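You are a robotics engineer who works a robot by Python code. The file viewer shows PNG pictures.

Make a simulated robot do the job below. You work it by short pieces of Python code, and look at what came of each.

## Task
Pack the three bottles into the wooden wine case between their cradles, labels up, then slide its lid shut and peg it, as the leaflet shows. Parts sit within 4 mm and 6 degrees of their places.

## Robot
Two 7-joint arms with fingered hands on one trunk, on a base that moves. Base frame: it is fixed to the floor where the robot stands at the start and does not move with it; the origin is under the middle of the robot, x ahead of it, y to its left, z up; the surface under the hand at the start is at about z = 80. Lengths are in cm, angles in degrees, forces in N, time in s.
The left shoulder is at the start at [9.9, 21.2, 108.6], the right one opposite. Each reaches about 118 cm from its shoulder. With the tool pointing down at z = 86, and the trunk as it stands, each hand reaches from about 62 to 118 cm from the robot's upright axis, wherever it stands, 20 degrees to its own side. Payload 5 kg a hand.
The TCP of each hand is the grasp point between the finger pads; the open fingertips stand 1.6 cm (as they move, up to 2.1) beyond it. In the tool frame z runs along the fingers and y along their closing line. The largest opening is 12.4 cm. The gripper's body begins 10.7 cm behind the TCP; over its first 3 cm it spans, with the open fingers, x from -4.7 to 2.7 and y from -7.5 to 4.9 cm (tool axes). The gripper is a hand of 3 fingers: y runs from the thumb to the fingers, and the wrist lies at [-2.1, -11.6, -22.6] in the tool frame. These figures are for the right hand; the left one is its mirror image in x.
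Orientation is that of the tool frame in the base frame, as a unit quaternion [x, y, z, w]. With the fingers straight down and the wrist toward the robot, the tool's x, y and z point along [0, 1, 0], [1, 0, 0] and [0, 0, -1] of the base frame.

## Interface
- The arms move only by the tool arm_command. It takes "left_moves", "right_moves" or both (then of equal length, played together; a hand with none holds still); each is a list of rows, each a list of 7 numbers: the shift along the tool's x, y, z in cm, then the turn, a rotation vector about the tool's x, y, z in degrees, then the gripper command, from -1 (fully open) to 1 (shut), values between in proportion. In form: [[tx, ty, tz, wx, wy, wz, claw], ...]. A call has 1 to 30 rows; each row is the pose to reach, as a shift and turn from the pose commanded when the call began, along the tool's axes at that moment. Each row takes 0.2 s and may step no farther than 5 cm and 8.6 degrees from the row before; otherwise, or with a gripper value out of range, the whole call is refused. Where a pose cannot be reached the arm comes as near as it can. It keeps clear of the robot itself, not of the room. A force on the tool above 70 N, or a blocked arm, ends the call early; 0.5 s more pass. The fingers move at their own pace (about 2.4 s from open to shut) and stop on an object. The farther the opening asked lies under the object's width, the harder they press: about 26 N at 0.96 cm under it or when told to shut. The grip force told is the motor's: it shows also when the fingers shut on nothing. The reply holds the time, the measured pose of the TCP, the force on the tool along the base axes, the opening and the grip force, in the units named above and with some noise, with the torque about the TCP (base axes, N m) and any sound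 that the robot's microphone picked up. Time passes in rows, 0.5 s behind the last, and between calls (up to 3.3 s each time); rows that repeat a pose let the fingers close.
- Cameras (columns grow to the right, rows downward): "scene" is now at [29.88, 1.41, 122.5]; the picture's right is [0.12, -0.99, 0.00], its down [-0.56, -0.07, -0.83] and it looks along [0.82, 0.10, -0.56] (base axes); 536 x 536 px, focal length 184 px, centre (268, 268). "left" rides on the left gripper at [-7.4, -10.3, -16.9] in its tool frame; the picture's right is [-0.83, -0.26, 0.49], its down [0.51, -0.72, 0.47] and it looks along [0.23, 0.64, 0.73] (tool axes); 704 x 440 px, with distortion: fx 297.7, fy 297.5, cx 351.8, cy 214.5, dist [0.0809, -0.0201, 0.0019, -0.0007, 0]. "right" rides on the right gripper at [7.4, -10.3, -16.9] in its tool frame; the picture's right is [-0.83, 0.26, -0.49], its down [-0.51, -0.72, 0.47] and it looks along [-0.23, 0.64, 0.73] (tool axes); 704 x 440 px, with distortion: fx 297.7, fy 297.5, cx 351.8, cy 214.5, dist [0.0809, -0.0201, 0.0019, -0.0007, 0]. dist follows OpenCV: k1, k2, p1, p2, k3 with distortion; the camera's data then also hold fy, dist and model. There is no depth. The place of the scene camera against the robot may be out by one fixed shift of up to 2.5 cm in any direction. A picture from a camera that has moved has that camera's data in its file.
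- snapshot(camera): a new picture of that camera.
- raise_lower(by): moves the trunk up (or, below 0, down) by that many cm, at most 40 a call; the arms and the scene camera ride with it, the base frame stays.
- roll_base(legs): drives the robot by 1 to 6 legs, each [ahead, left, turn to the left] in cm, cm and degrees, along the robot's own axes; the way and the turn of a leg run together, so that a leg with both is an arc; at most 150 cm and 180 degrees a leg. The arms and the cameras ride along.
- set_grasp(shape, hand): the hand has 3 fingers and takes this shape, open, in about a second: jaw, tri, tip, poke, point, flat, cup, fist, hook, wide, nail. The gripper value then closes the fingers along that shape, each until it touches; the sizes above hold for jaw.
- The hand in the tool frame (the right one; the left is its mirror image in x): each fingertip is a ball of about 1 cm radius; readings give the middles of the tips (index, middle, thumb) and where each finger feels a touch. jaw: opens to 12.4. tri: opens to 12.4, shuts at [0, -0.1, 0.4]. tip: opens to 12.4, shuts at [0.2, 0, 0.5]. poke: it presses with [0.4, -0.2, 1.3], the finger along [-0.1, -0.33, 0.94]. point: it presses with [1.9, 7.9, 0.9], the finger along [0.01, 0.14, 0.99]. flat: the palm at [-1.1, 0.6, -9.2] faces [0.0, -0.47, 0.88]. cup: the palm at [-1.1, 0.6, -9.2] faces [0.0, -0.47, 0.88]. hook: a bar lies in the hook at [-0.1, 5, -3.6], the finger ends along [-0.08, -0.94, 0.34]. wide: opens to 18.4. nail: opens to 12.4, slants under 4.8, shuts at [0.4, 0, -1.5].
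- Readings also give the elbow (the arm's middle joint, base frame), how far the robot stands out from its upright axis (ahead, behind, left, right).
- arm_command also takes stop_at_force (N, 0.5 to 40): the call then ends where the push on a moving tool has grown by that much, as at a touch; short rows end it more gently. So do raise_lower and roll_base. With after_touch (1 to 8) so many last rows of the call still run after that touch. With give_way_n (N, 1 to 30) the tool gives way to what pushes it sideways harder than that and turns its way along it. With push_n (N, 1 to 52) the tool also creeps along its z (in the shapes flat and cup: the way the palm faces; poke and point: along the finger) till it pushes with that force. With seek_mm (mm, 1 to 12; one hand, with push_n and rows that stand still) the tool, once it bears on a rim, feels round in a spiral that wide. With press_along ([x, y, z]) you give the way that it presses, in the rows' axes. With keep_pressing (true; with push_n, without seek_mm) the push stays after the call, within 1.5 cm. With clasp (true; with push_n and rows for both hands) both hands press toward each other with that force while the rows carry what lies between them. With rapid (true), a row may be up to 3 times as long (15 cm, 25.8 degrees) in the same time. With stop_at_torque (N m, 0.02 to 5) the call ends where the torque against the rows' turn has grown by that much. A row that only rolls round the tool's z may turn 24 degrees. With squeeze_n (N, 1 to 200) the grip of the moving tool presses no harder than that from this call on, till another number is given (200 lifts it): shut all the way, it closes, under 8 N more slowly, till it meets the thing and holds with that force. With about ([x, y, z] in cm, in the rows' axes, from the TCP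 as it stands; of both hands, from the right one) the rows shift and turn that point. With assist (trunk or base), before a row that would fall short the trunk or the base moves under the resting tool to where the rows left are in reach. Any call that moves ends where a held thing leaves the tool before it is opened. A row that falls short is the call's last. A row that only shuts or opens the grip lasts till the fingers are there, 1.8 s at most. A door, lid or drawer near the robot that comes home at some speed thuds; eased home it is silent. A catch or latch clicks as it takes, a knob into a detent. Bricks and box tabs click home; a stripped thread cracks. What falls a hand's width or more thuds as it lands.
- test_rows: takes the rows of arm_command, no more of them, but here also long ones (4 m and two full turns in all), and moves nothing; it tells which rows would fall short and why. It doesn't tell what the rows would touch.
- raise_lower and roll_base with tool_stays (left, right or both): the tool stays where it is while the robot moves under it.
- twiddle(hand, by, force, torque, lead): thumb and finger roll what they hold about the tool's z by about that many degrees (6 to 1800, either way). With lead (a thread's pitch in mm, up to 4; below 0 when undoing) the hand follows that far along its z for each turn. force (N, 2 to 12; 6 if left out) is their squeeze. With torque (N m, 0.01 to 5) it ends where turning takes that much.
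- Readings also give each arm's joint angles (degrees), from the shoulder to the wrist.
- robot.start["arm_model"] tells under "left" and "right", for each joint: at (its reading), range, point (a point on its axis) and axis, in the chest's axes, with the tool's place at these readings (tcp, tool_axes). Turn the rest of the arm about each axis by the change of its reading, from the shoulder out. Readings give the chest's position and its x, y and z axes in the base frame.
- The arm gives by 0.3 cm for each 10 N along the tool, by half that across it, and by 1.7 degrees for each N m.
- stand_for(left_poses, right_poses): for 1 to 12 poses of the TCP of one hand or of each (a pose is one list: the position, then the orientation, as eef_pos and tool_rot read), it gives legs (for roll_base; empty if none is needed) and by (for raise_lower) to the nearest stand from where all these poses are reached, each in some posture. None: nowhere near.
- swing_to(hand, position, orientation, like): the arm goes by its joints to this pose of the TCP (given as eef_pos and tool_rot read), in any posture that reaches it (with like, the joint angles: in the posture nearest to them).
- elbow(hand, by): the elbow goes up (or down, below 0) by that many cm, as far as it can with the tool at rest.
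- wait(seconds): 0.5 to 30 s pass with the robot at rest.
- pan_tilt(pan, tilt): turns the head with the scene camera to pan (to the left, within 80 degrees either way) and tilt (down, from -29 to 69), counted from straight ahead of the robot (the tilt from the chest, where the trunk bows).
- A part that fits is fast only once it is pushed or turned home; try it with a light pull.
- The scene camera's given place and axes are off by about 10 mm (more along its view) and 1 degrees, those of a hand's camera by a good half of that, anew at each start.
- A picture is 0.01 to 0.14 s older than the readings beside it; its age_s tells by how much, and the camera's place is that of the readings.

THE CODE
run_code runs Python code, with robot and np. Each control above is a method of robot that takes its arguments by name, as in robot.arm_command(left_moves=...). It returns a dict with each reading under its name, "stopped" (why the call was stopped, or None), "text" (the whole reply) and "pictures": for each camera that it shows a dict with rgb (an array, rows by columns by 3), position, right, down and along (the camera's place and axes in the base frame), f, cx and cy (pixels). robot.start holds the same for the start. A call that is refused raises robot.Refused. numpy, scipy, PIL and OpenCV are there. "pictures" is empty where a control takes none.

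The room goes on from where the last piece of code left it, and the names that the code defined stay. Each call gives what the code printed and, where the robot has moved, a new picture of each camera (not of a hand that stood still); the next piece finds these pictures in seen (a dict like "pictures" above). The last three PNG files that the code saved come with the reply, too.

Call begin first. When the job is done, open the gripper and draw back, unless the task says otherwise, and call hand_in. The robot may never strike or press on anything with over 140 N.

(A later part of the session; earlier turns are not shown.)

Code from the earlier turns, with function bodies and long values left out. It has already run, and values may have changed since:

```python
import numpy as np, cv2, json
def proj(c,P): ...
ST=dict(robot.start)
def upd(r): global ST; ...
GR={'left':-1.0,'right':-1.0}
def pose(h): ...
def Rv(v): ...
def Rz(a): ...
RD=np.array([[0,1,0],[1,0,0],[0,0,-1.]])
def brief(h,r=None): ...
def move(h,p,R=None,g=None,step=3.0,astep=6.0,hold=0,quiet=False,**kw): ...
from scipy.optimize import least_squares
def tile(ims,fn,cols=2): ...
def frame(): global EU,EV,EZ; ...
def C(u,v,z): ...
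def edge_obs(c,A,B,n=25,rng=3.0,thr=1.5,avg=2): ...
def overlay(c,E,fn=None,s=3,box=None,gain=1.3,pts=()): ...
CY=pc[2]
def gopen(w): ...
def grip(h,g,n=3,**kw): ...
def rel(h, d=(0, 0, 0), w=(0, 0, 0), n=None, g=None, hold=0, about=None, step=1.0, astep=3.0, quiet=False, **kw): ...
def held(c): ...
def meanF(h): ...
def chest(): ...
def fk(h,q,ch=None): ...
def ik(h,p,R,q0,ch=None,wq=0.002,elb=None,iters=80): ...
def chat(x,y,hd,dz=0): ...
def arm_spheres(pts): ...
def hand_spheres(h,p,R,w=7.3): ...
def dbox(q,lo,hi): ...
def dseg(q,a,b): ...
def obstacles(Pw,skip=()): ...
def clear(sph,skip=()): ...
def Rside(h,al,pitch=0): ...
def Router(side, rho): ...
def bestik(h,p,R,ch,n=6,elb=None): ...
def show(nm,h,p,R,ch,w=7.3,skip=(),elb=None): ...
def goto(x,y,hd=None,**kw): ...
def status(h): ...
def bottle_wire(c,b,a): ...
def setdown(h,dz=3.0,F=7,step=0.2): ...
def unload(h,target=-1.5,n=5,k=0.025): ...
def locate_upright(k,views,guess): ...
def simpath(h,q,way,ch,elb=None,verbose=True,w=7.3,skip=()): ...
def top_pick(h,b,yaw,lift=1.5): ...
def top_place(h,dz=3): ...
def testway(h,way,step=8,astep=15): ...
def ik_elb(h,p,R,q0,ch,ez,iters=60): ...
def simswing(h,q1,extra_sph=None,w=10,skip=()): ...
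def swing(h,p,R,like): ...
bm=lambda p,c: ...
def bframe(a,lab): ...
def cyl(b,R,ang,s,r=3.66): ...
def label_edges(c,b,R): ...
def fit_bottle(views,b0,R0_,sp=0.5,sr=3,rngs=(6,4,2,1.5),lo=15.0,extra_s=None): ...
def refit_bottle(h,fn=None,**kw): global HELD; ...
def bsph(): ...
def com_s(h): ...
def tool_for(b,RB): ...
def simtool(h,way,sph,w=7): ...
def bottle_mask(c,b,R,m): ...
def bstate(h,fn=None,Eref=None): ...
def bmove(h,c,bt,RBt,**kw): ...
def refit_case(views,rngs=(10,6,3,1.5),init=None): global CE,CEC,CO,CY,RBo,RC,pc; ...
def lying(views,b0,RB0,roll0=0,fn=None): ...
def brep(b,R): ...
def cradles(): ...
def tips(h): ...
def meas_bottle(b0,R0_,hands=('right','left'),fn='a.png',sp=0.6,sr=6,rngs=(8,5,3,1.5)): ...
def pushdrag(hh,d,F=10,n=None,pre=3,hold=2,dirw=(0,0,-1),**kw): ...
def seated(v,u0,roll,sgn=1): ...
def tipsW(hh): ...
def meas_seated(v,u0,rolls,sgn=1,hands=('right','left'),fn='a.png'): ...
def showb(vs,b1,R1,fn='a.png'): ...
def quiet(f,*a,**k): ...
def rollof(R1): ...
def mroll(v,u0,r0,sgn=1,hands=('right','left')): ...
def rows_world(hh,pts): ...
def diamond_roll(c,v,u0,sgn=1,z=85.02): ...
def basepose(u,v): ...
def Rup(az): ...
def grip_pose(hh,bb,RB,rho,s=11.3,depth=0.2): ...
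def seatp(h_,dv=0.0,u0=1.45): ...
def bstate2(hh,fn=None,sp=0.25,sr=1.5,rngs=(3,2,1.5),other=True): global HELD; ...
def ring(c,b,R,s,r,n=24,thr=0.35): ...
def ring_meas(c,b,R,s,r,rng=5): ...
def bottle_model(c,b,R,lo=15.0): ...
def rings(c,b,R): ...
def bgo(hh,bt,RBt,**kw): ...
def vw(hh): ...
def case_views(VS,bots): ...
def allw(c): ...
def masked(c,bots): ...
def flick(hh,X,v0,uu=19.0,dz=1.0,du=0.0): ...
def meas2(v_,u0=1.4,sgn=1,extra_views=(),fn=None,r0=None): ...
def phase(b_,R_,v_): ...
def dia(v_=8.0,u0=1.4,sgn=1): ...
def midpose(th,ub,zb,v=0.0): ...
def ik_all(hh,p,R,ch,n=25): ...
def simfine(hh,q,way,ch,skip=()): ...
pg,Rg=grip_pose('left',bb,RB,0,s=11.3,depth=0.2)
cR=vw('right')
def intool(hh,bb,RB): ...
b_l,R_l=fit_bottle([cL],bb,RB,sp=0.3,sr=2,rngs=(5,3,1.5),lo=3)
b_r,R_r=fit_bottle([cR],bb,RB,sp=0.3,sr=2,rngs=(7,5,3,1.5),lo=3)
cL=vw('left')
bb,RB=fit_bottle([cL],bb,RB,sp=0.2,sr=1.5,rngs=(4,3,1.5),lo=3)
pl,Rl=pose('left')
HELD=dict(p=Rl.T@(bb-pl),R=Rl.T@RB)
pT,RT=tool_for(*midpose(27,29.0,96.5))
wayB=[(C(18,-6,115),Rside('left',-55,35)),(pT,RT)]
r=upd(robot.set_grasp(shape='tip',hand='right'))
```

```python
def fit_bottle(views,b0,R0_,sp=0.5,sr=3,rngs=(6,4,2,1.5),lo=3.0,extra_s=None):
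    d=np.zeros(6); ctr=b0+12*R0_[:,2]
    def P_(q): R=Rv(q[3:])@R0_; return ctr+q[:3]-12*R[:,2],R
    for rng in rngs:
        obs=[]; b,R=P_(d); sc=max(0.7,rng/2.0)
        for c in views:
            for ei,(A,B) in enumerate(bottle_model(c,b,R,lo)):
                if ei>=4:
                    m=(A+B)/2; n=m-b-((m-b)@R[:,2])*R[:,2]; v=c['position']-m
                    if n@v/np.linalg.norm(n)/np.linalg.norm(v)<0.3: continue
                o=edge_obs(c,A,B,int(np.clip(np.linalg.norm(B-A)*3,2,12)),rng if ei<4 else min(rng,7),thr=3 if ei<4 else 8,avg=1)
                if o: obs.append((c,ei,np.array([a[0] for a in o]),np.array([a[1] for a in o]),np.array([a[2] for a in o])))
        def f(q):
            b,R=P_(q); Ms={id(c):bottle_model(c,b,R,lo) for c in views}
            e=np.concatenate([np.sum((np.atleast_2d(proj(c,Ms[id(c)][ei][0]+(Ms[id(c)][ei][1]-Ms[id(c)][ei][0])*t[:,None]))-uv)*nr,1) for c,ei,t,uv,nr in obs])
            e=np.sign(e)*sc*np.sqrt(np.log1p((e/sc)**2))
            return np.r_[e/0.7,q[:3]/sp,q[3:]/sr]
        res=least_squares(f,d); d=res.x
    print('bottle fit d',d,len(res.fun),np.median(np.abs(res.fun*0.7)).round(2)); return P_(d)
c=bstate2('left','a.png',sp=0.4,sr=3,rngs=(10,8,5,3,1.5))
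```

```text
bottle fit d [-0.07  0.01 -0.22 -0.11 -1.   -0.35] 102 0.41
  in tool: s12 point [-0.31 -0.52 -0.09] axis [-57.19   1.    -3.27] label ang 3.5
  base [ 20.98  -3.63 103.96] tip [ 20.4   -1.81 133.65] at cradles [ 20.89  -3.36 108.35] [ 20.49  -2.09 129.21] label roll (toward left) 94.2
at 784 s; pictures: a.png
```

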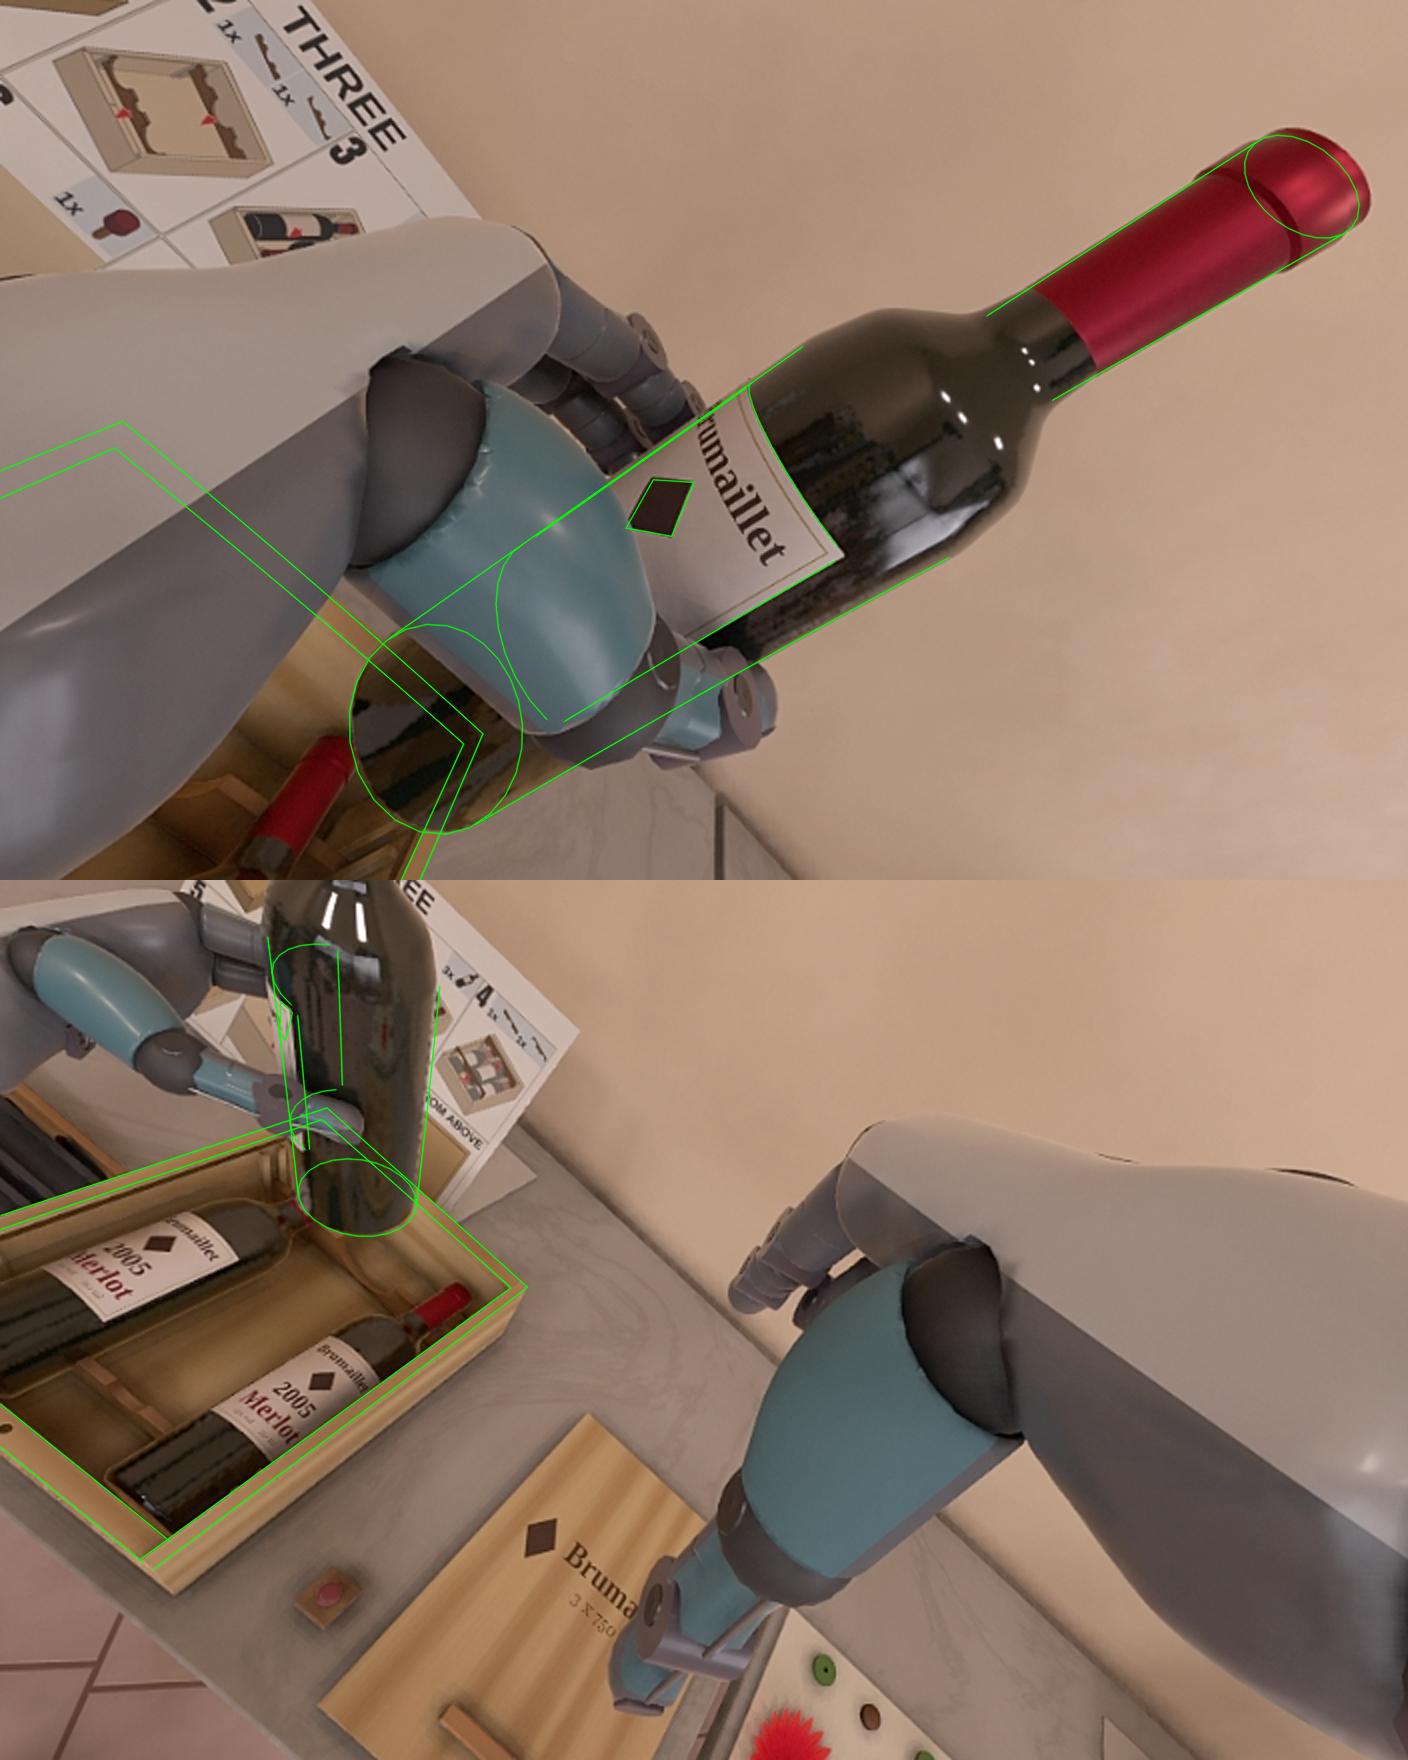

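```python
pT,RT=tool_for(*midpose(27,29.0,96.5))
wayB=[(C(18,-6,115),Rside('left',-55,35)),(pT,RT)]
for p_,R_ in wayB:
    r=move('left',p_,R_,step=2.5,astep=5.5); assert not r['stopped']
status('left'); print(ST['left_touch'],ST['left_ft_torque'])
r=move('right',C(8,-22,114),Rz(60)@RD,g=gopen(4.5),step=4,astep=8,hold=1); status('right')
c=bstate2('left','a.png',sp=0.4,sr=3,rngs=(10,8,5,3,1.5)); print(com_s('left'))
```

```text
left t 786.8 p [ 72.43   7.14 114.96] F [-0.6, 0.5, -13.0] T [-0.03, -0.07, 0.03] open 5.88 gf 25.8 stop: None
   err [-0.05  0.03 -0.04] [-0.02  0.09 -0.08]
left t 791.9 p [ 72.16  12.62 101.66] F [0.8, -1.0, -12.2] T [-0.1, 0.02, -0.02] open 5.83 gf 26.2 stop: None
   err [-0.02  0.01 -0.06] [-0.42  0.19 -0.29]
left q [86.5, 20.9, -73.4, 68.6, 110.8, -84.0, -40.9] elbow [44.19, 47.8, 120.99] arm clr (np.float64(20.31), 'leaf', 7)
[[-1.12, 2.9, 0.27], [1.33, 3.02, 0.31], [0.06, -4.05, 0.41]] [-0.1, 0.02, -0.02]
right t 794.3 p [ 65.05 -10.11 114.04] F [-1.2, 0.3, 0.0] T [0.0, -0.01, 0.0] open 4.53 gf 0.0 stop: None
   err [0.05 0.1  0.04] [-0.25 -0.05  0.09]
right q [124.5, 71.9, -109.4, 120.8, 97.2, -49.5, -4.6] elbow [33.79, -56.28, 139.18] arm clr (np.float64(39.33), 'caseR', 8)
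bottle fit d [ 0.16 -0.08 -0.14 -4.12  4.16  0.98] 133 0.42
  in tool: s12 point [-0.12 -0.41 -0.03] axis [-56.75  -0.14  -7.89] label ang 7.2
  base [28.77 -0.32 95.61] tip [  3.41   0.13 111.16] at cradles [25.02 -0.25 97.91] [  7.2    0.06 108.83] label roll (toward left) 3.9
11.384772227268956
at 794 s; pictures: scene, right, left, a.png
```

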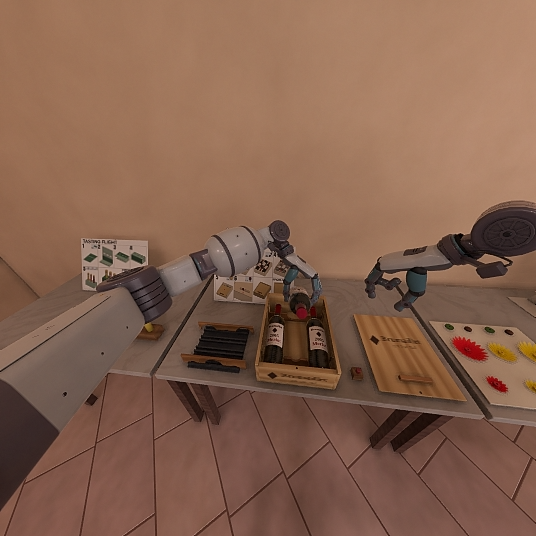

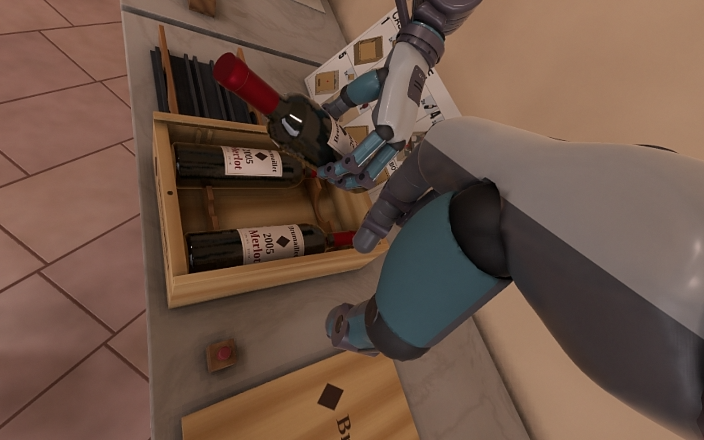

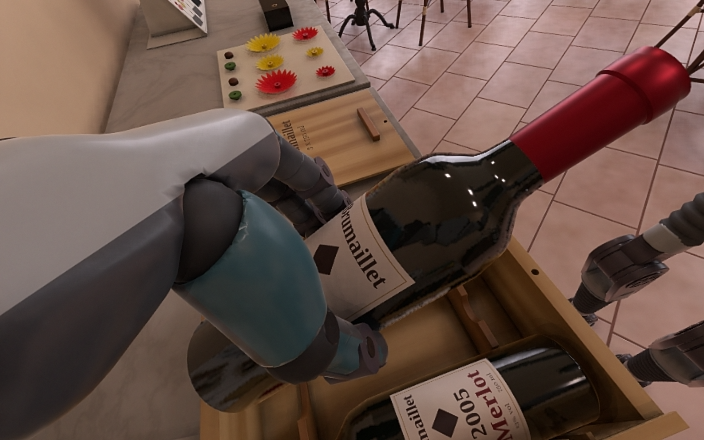

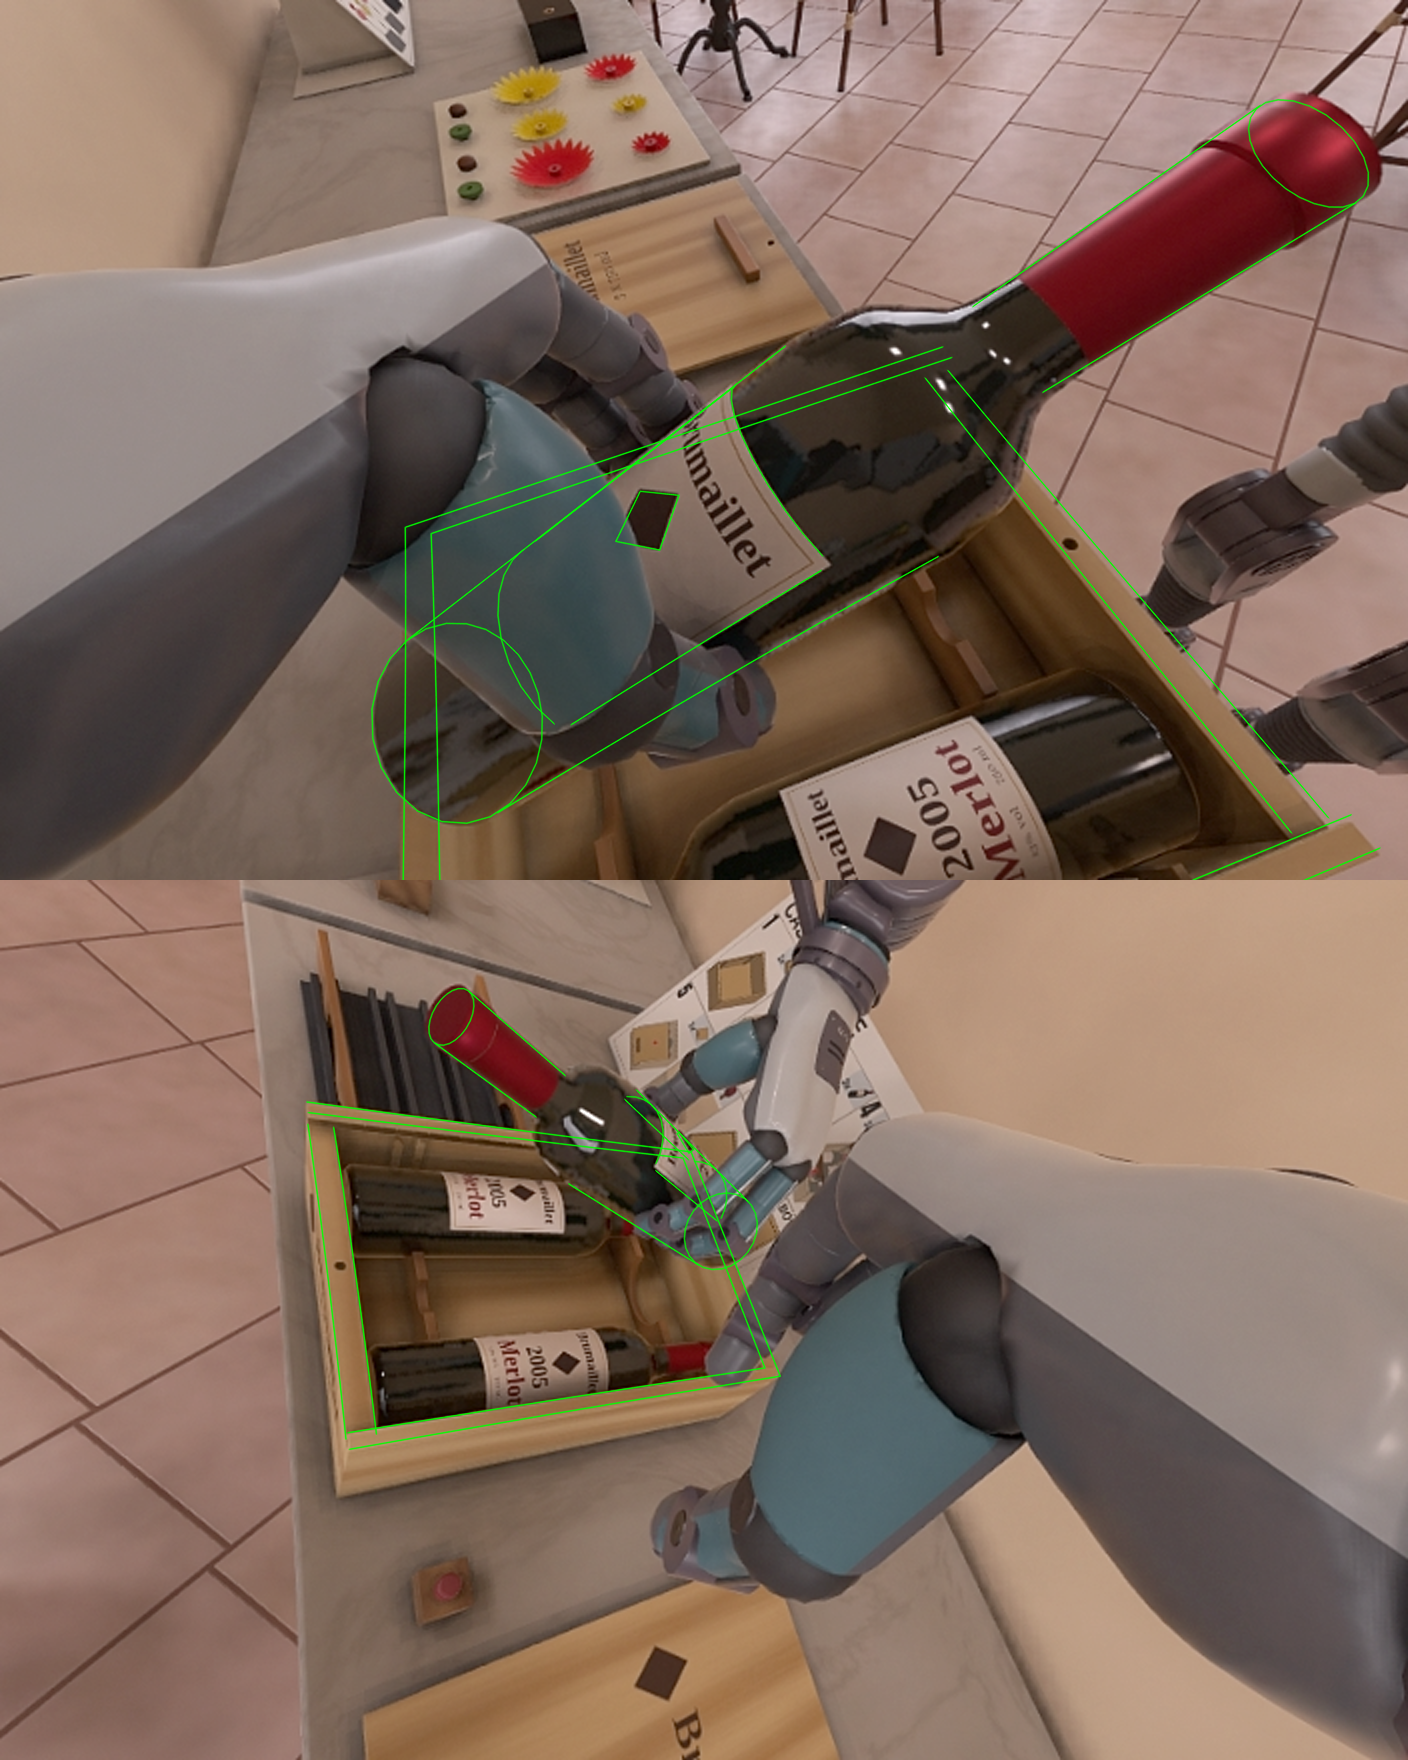

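```python
pT,RT=tool_for(*midpose(26.5,29.85,84.15))
print('clr',clear(hand_spheres('left',pT,RT,6.3)),clear(hand_spheres('left',pT,RT,7.4)))
r=bgo('left',*midpose(25.5,29.8,95.0),step=1.0,astep=2.5,quiet=True)
r=bgo('left',*midpose(25.5,29.8,87.3),step=0.6,hold=1,stop_at_force=4); print(ST['left_touch'])
c=bstate2('left','a.png',sp=0.3,sr=2,rngs=(8,5,3,1.5))
```

```text
clr (np.float64(-0.43), 'b1', 10) (np.float64(-0.66), 'b1', 10)
left t 800.0 p [72.78 12.86 92.24] F [-0.2, -0.3, -12.2] T [-0.09, 0.02, 0.0] open 5.83 gf 25.8 stop: None
[[-1.22, 2.88, 0.34], [1.32, 3.11, 0.31], [0.01, -3.91, 0.32]]
bottle fit d [-0.02  0.05  0.08  0.6  -0.34  0.27] 156 0.29
  in tool: s12 point [-0.16 -0.47 -0.09] axis [-56.8    0.38  -7.53] label ang 6.8
  base [29.9   0.13 87.5 ] tip [  2.94   0.05 100.08] at cradles [25.91  0.12 89.36] [ 6.97  0.06 98.2 ] label roll (toward left) -0.6
at 800 s; pictures: scene, left, a.png
```

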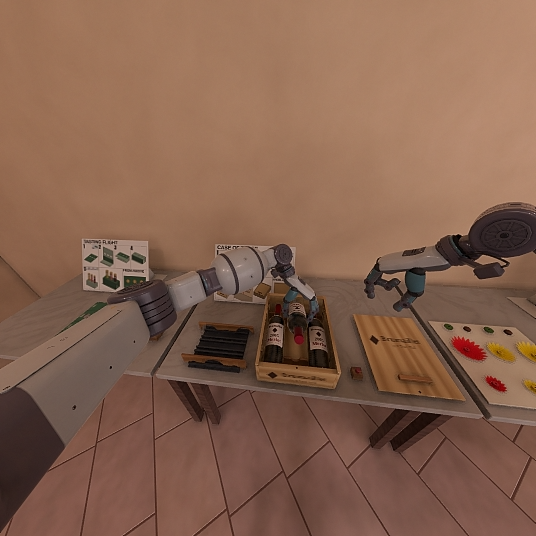

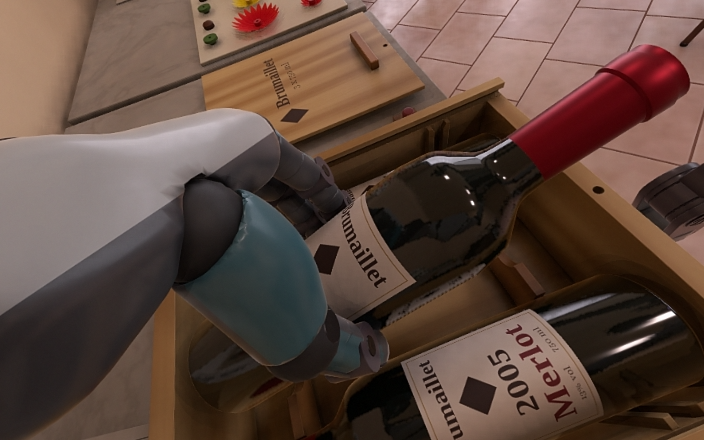

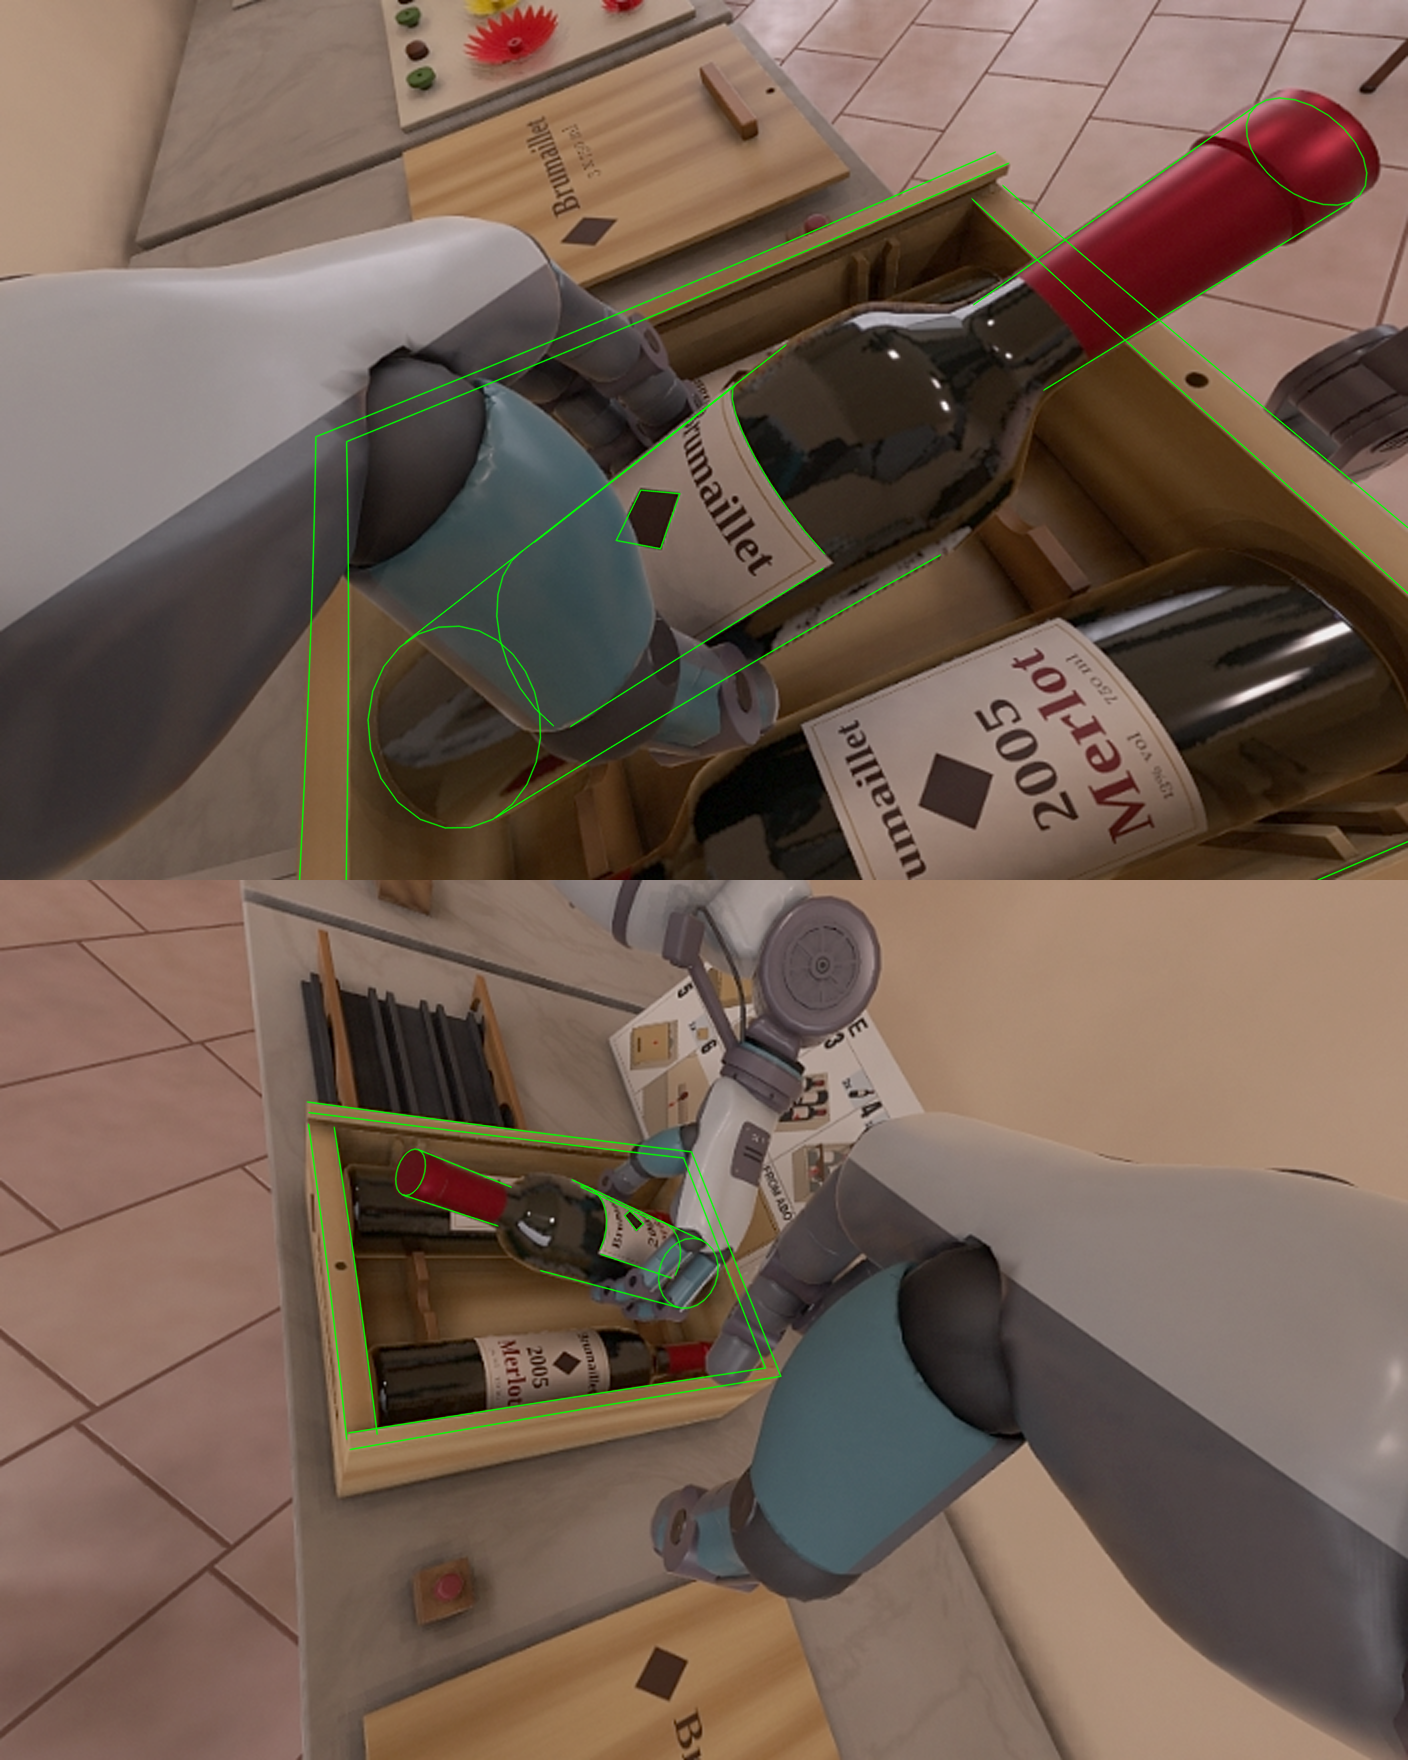

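```python
for th in (27,29,31,33):
    ub=31.98-3.65*np.sin(np.radians(th))-0.3; t_=np.radians(th)
    zb=max(80.75+3.65*np.cos(t_),81.4+3.65*np.cos(t_)-(ub-3.65*np.sin(t_)-27.2)*np.tan(t_))
    pT,RT=tool_for(*midpose(th,ub,zb))
    print(th,round(ub,2),round(zb,2),'sc %.2f'%((ub-3.65*np.sin(t_)-27.2)/np.cos(t_)),'fingers',clear(hand_spheres('left',pT,RT,5.4)[5:]),clear(hand_spheres('left',pT,RT,7.0)[5:]),'thumb',clear(hand_spheres('left',pT,RT,7.3)[:5]),clear(hand_spheres('left',pT,RT,8)[:5]))
```

```text
27 30.02 84.06 sc 1.31 fingers (np.float64(-0.26), 'b1', 5) (np.float64(-0.61), 'b1', 5) thumb (np.float64(1.2), 'b3', 0) (np.float64(1.0), 'b3', 0)
29 29.91 84.07 sc 1.08 fingers (np.float64(0.05), 'b1', 5) (np.float64(-0.28), 'b1', 5) thumb (np.float64(1.48), 'b3', 0) (np.float64(1.3), 'b3', 0)
31 29.8 84.1 sc 0.84 fingers (np.float64(0.38), 'b1', 5) (np.float64(0.06), 'b1', 5) thumb (np.float64(1.78), 'b3', 0) (np.float64(1.61), 'b3', 0)
33 29.69 84.13 sc 0.60 fingers (np.float64(0.71), 'b1', 5) (np.float64(0.41), 'b1', 5) thumb (np.float64(2.09), 'b3', 0) (np.float64(1.93), 'b3', 0)
at 800 s; pictures: none, as the robot has not moved
```

```python
r=bgo('left',*midpose(30.7,29.75,85.6),step=0.5,astep=1.0,hold=1,stop_at_force=4); assert not r['stopped']
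c=bstate2('left',None,sp=0.2,sr=1.5,rngs=(4,3,1.5))
r=bgo('left',*midpose(30.7,29.8,85.0),step=0.3,astep=0.7,hold=1,stop_at_force=4)
r=rel('left',[0,0,-1.4],step=0.15,stop_at_force=3.5); r=upd(robot.wait(seconds=0.5)); print(meanF('left'),ST['left_ft_torque'],ST['left_touch'])
c=bstate2('left','a.png',sp=0.3,sr=2,rngs=(6,4,3,1.5))
```

```text
left t 801.8 p [73.1  12.84 91.6 ] F [-0.3, 0.6, -11.6] T [-0.05, 0.08, -0.04] open 5.8 gf 25.7 stop: None
bottle fit d [ 0.01  0.06 -0.02  0.53  0.28 -0.37] 144 0.35
  in tool: s12 point [-0.13 -0.52 -0.07] axis [-56.77   0.33  -7.72] label ang 6.1
  base [29.77  0.03 85.68] tip [  4.19   0.13 100.87] at cradles [25.98  0.05 87.92] [ 8.01  0.12 98.6 ] label roll (toward left) -0.6
left t 802.9 p [73.21 12.66 90.84] F [-1.2, 0.6, -10.9] T [-0.05, 0.02, 0.0] open 5.8 gf 26.4 stop: None
left t 805.2 p [73.11 12.78 89.6 ] F [-0.5, -0.4, -11.5] T [-0.05, -0.02, -0.03] open 5.83 gf 25.8 stop: None
[-0.14, 0.25, -11.46] [-0.09, 0.01, -0.03] [[-1.22, 2.91, 0.34], [1.44, 3.09, 0.13], [0.1, -3.99, 0.39]]
bottle fit d [ 0.04  0.09  0.12  0.72 -1.96  0.54] 155 0.33
  in tool: s12 point [-0.13 -0.62 -0.2 ] axis [-56.99   1.23  -5.77] label ang 6.0
  base [29.97  0.2  84.14] tip [ 3.87 -0.2  98.42] at cradles [26.11  0.14 86.26] [ 7.77 -0.14 96.28] label roll (toward left) -0.3
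at 806 s; pictures: scene, left, a.png
```

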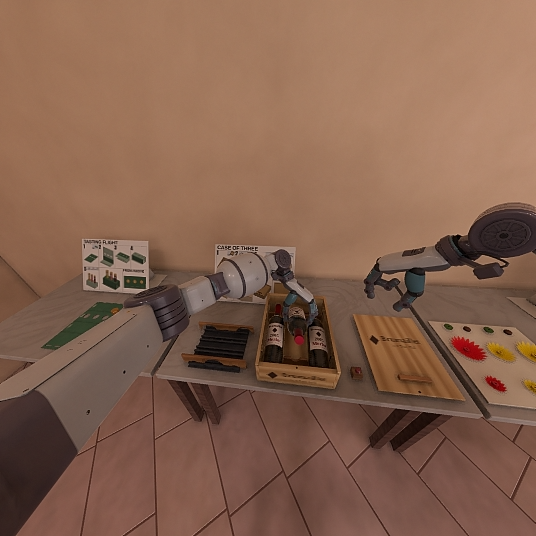

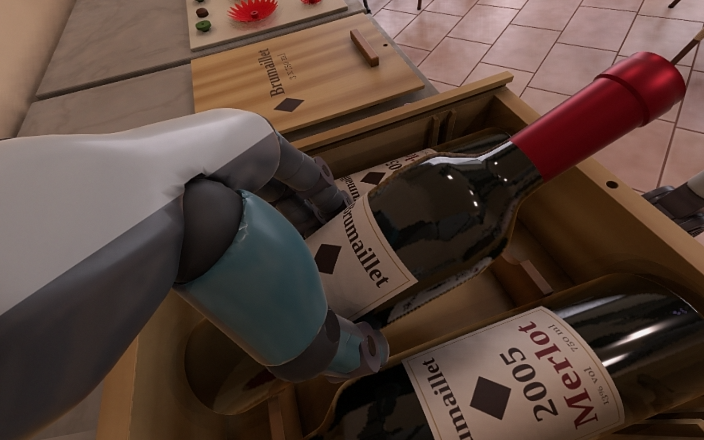

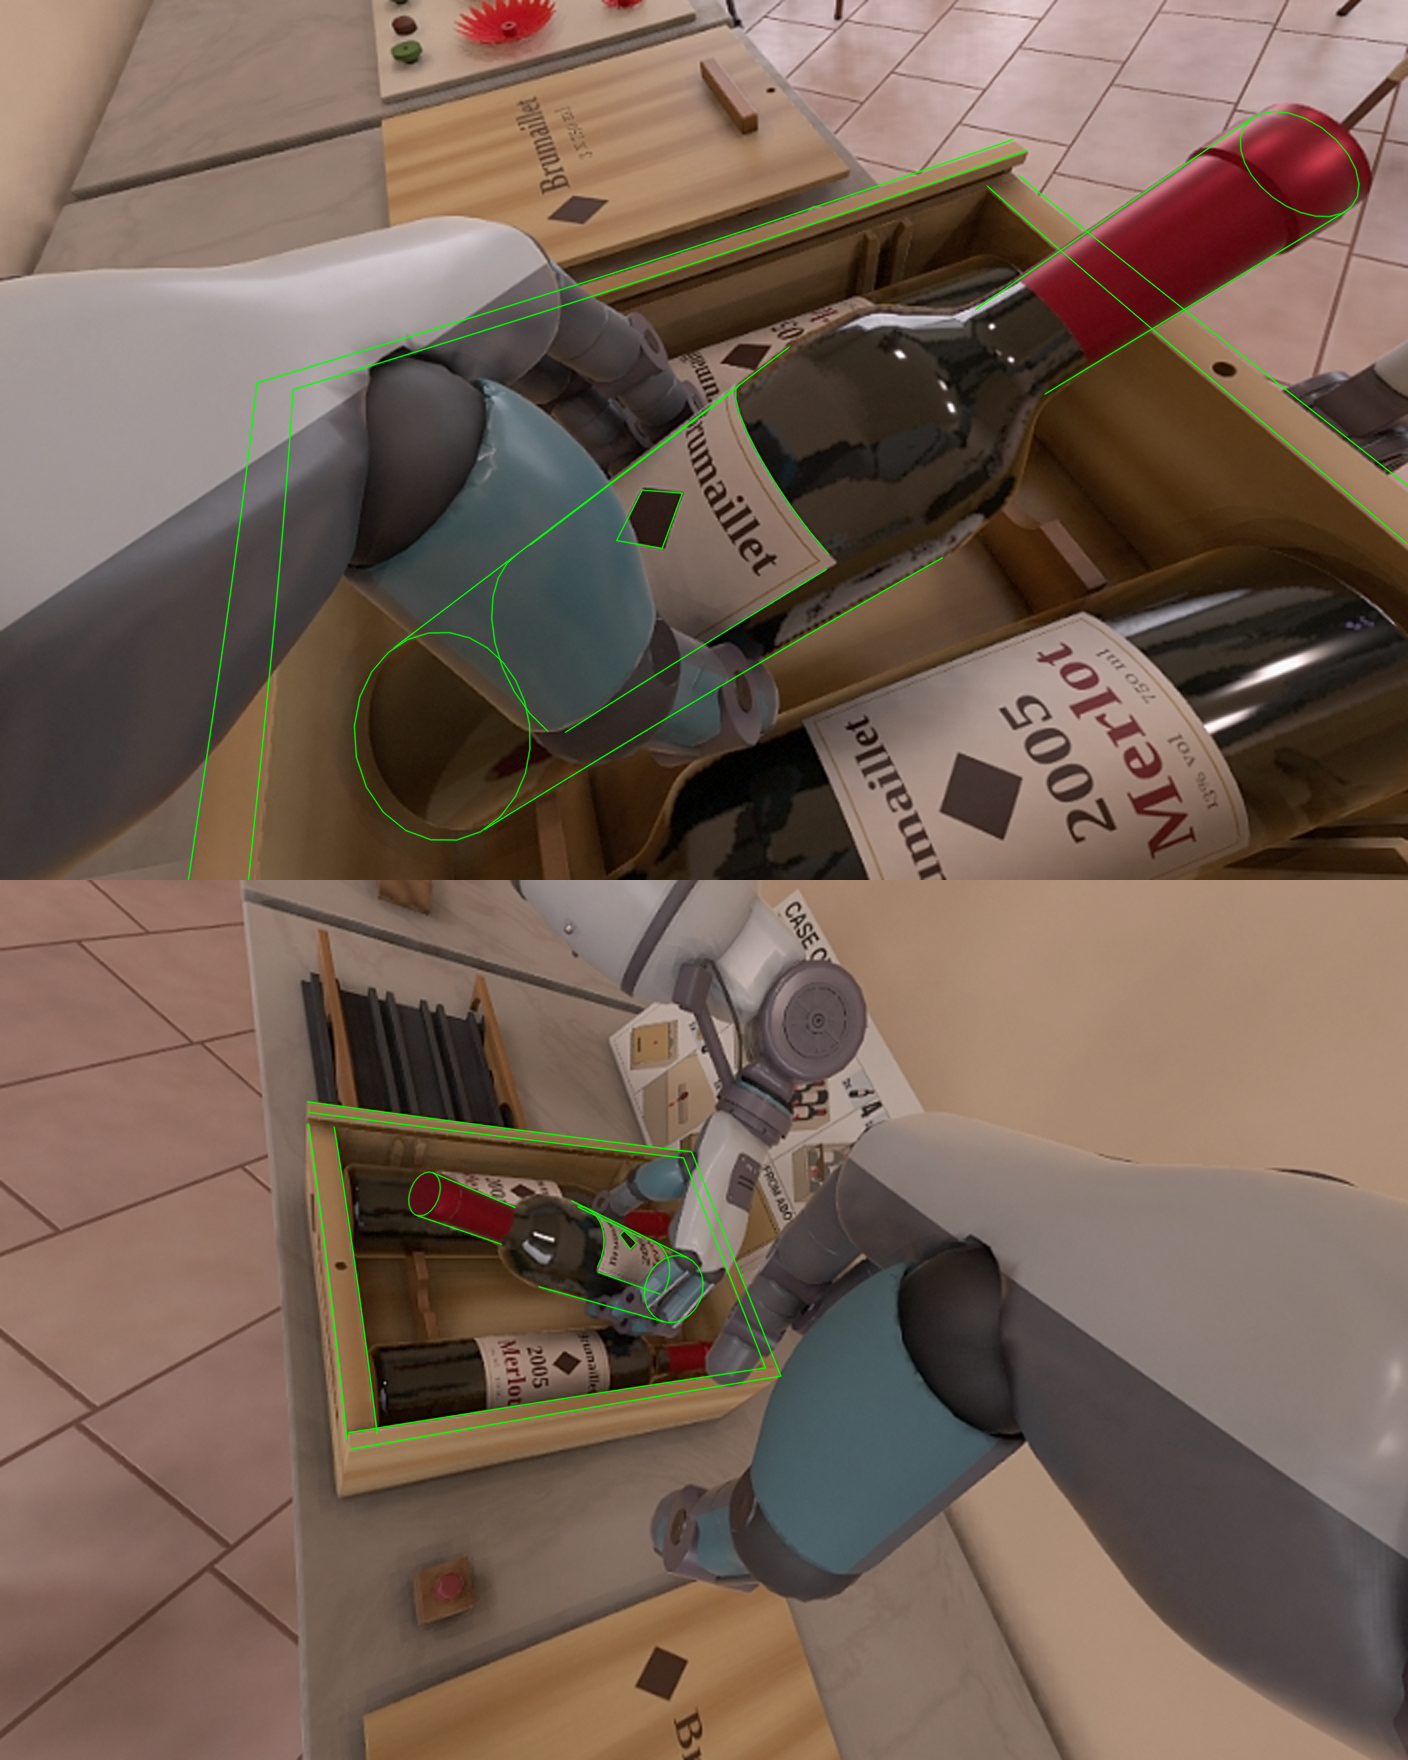

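```python
pl,Rl=pose('left'); bb,RB=pl+Rl@HELD['p'],Rl@HELD['R']
def neck_pose(bb,RB,s=27.1,depth=0.15,lean=0):
    a=RB[:,2]; l=bframe(a,EZ)[:,0]; Rt=np.array([a,np.cross(-l,a),-l]).T; Rt=Rv(lean*EV)@Rt
    return bb+s*a-depth*Rt[:,2],Rt
def handdist(pr,Rr,pl,Rl,wr=4.5,wl=6):
    A=hand_spheres('right',pr,Rr,wr)+[(pr+Rr@np.array([-2.1,-11.6,-22.6]),6.5)]; B=hand_spheres('left',pl,Rl,wl)+[(pl+Rl@np.array([2.1,-11.6,-22.6]),6.5)]
    return min((round(np.linalg.norm(a-b)-ra-rb,1),i,j) for i,(a,ra) in enumerate(A) for j,(b,rb) in enumerate(B))
for lean in (0,-10):
    pn,Rn=neck_pose(bb,RB,lean=lean); print(lean,Rz(CY).T@Rn[:,2],[handdist(pn-k*Rn[:,2],Rn,pl,Rl) for k in(0,4,8)],[handdist(pn,Rn,pl-k*Rl[:,2],Rl,wl=8) for k in (3,6,10)])
pn,Rn=neck_pose(bb,RB,lean=-8)
way=[(pn-7*Rn[:,2]-5*EV+[0,0,1],Rn),(pn-5*Rn[:,2],Rn)]
simfine('right',np.array(ST['right_joint angles']),way+[(pn,Rn),neck_pose(*midpose(0,31.38,85.05),lean=-8)],chest()); testway('right',way+[(pn,Rn),neck_pose(*midpose(0,31.38,85.05),lean=-8)])
```

```text
0 [-0.48 -0.01 -0.88] [(np.float64(4.7), 13, 18), (np.float64(2.2), 13, 18), (np.float64(1.5), 13, 18)] [(np.float64(6.3), 17, 14), (np.float64(5.0), 17, 14), (np.float64(3.4), 20, 14)]
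-10 [-0.32 -0.01 -0.95] [(np.float64(5.5), 13, 18), (np.float64(3.9), 13, 18), (np.float64(3.8), 12, 18)] [(np.float64(7.4), 13, 18), (np.float64(8.0), 17, 14), (np.float64(7.0), 20, 14)]
     [102.  44. -98.  96. 128. -66. -44.] maxstep 6 minq6 49 margin 26 (np.float64(25.09), 'caseR')
     [ 99.  40. -97.  96. 125. -62. -41.] maxstep 6 minq6 49 margin 26 (np.float64(22.54), 'caseR')
     [ 95.  40. -98.  97. 122. -59. -41.] maxstep 6 minq6 49 margin 26 (np.float64(17.92), 'caseR')
     [  89.   45. -106.  112.   78.  -33.  -27.] maxstep 12 minq6 33 margin 26 (np.float64(8.13), 'caseR')
7 rows: every row is in reach
right fingertips at the last pose, as now bent (base frame): [[57.5, 14.2, 84.7], [58.6, 10.7, 91.0], [58.6, 7.8, 84.8]]
at 806 s; pictures: scene
```

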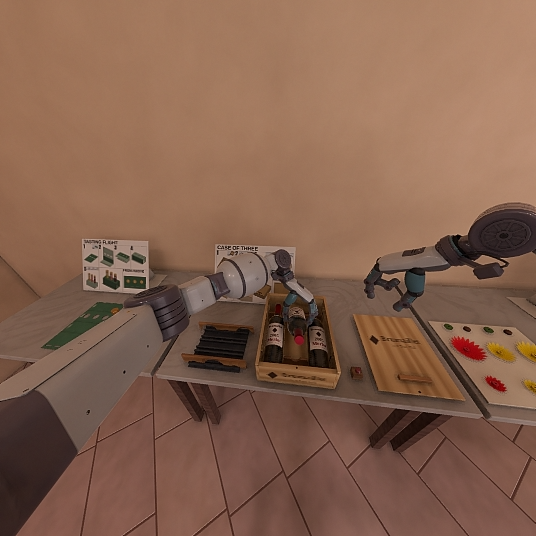

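```python
pn,Rn=neck_pose(bb,RB,lean=-10)
way=[(pn-7*Rn[:,2]-6*EV+[0,0,1]-1.5*EU,Rn),(pn-4*Rn[:,2],Rn)]
r=move('right',*way[0],step=3,astep=7,quiet=True); r=move('right',*way[1],step=1.5,hold=1)
c=bstate2('left',None,sp=0.3,sr=2,rngs=(6,4,3,1.5)); pl,Rl=pose('left'); bb,RB=pl+Rl@HELD['p'],Rl@HELD['R']
pn,Rn=neck_pose(bb,RB,lean=-10)
r=move('right',pn,Rn,step=0.6,hold=2,stop_at_force=4)
c=bstate2('left','a.png',sp=0.3,sr=2,rngs=(6,4,3,1.5)); pl,Rl=pose('left'); bb,RB=pl+Rl@HELD['p'],Rl@HELD['R']
pr,Rr=pose('right'); print('neck pt in right tool',Rr.T@(bb+27.1*RB[:,2]-pr),ST['right_fingertips'],ST['left_force'])
```

```text
right t 810.4 p [ 61.08  11.4  100.88] F [-0.3, 0.2, -0.7] T [-0.01, 0.0, 0.0] open 4.53 gf 0.0 stop: None
   err [-0.18 -0.   -0.19] [-0.23 -0.17  0.06]
bottle fit d [ 0.01 -0.08  0.02 -0.91  0.05 -0.44] 136 0.32
  in tool: s12 point [-0.15 -0.54 -0.23] axis [-56.99   0.4   -5.87] label ang 6.5
  base [29.92 -0.01 84.04] tip [ 3.86 -0.04 98.39] at cradles [26.06 -0.01 86.16] [ 7.76 -0.04 96.25] label roll (toward left) 0.3
right t 812.5 p [59.96 11.41 97.39] F [0.0, 0.5, 0.7] T [-0.01, 0.0, 0.03] open 4.53 gf 0.1 stop: None
   err [-0.01  0.12  0.19] [ 0.14 -0.09  0.26]
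bottle fit d [ 0.06  0.02  0.    0.46 -0.3  -0.13] 118 0.46
  in tool: s12 point [-0.09 -0.56 -0.25] axis [-57.03   0.53  -5.51] label ang 6.1
  base [30.02  0.03 84.13] tip [ 3.87 -0.05 98.31] at cradles [26.15  0.02 86.22] [ 7.78 -0.04 96.19] label roll (toward left) -0.2
neck pt in right tool [-0.08 -0.12  0.39] [[0.07, 3.16, 0.55], [-1.33, -0.47, -5.7], [0.05, -3.29, 0.45]] [0.9, 0.6, -11.6]
at 813 s; pictures: scene, right, a.png
```

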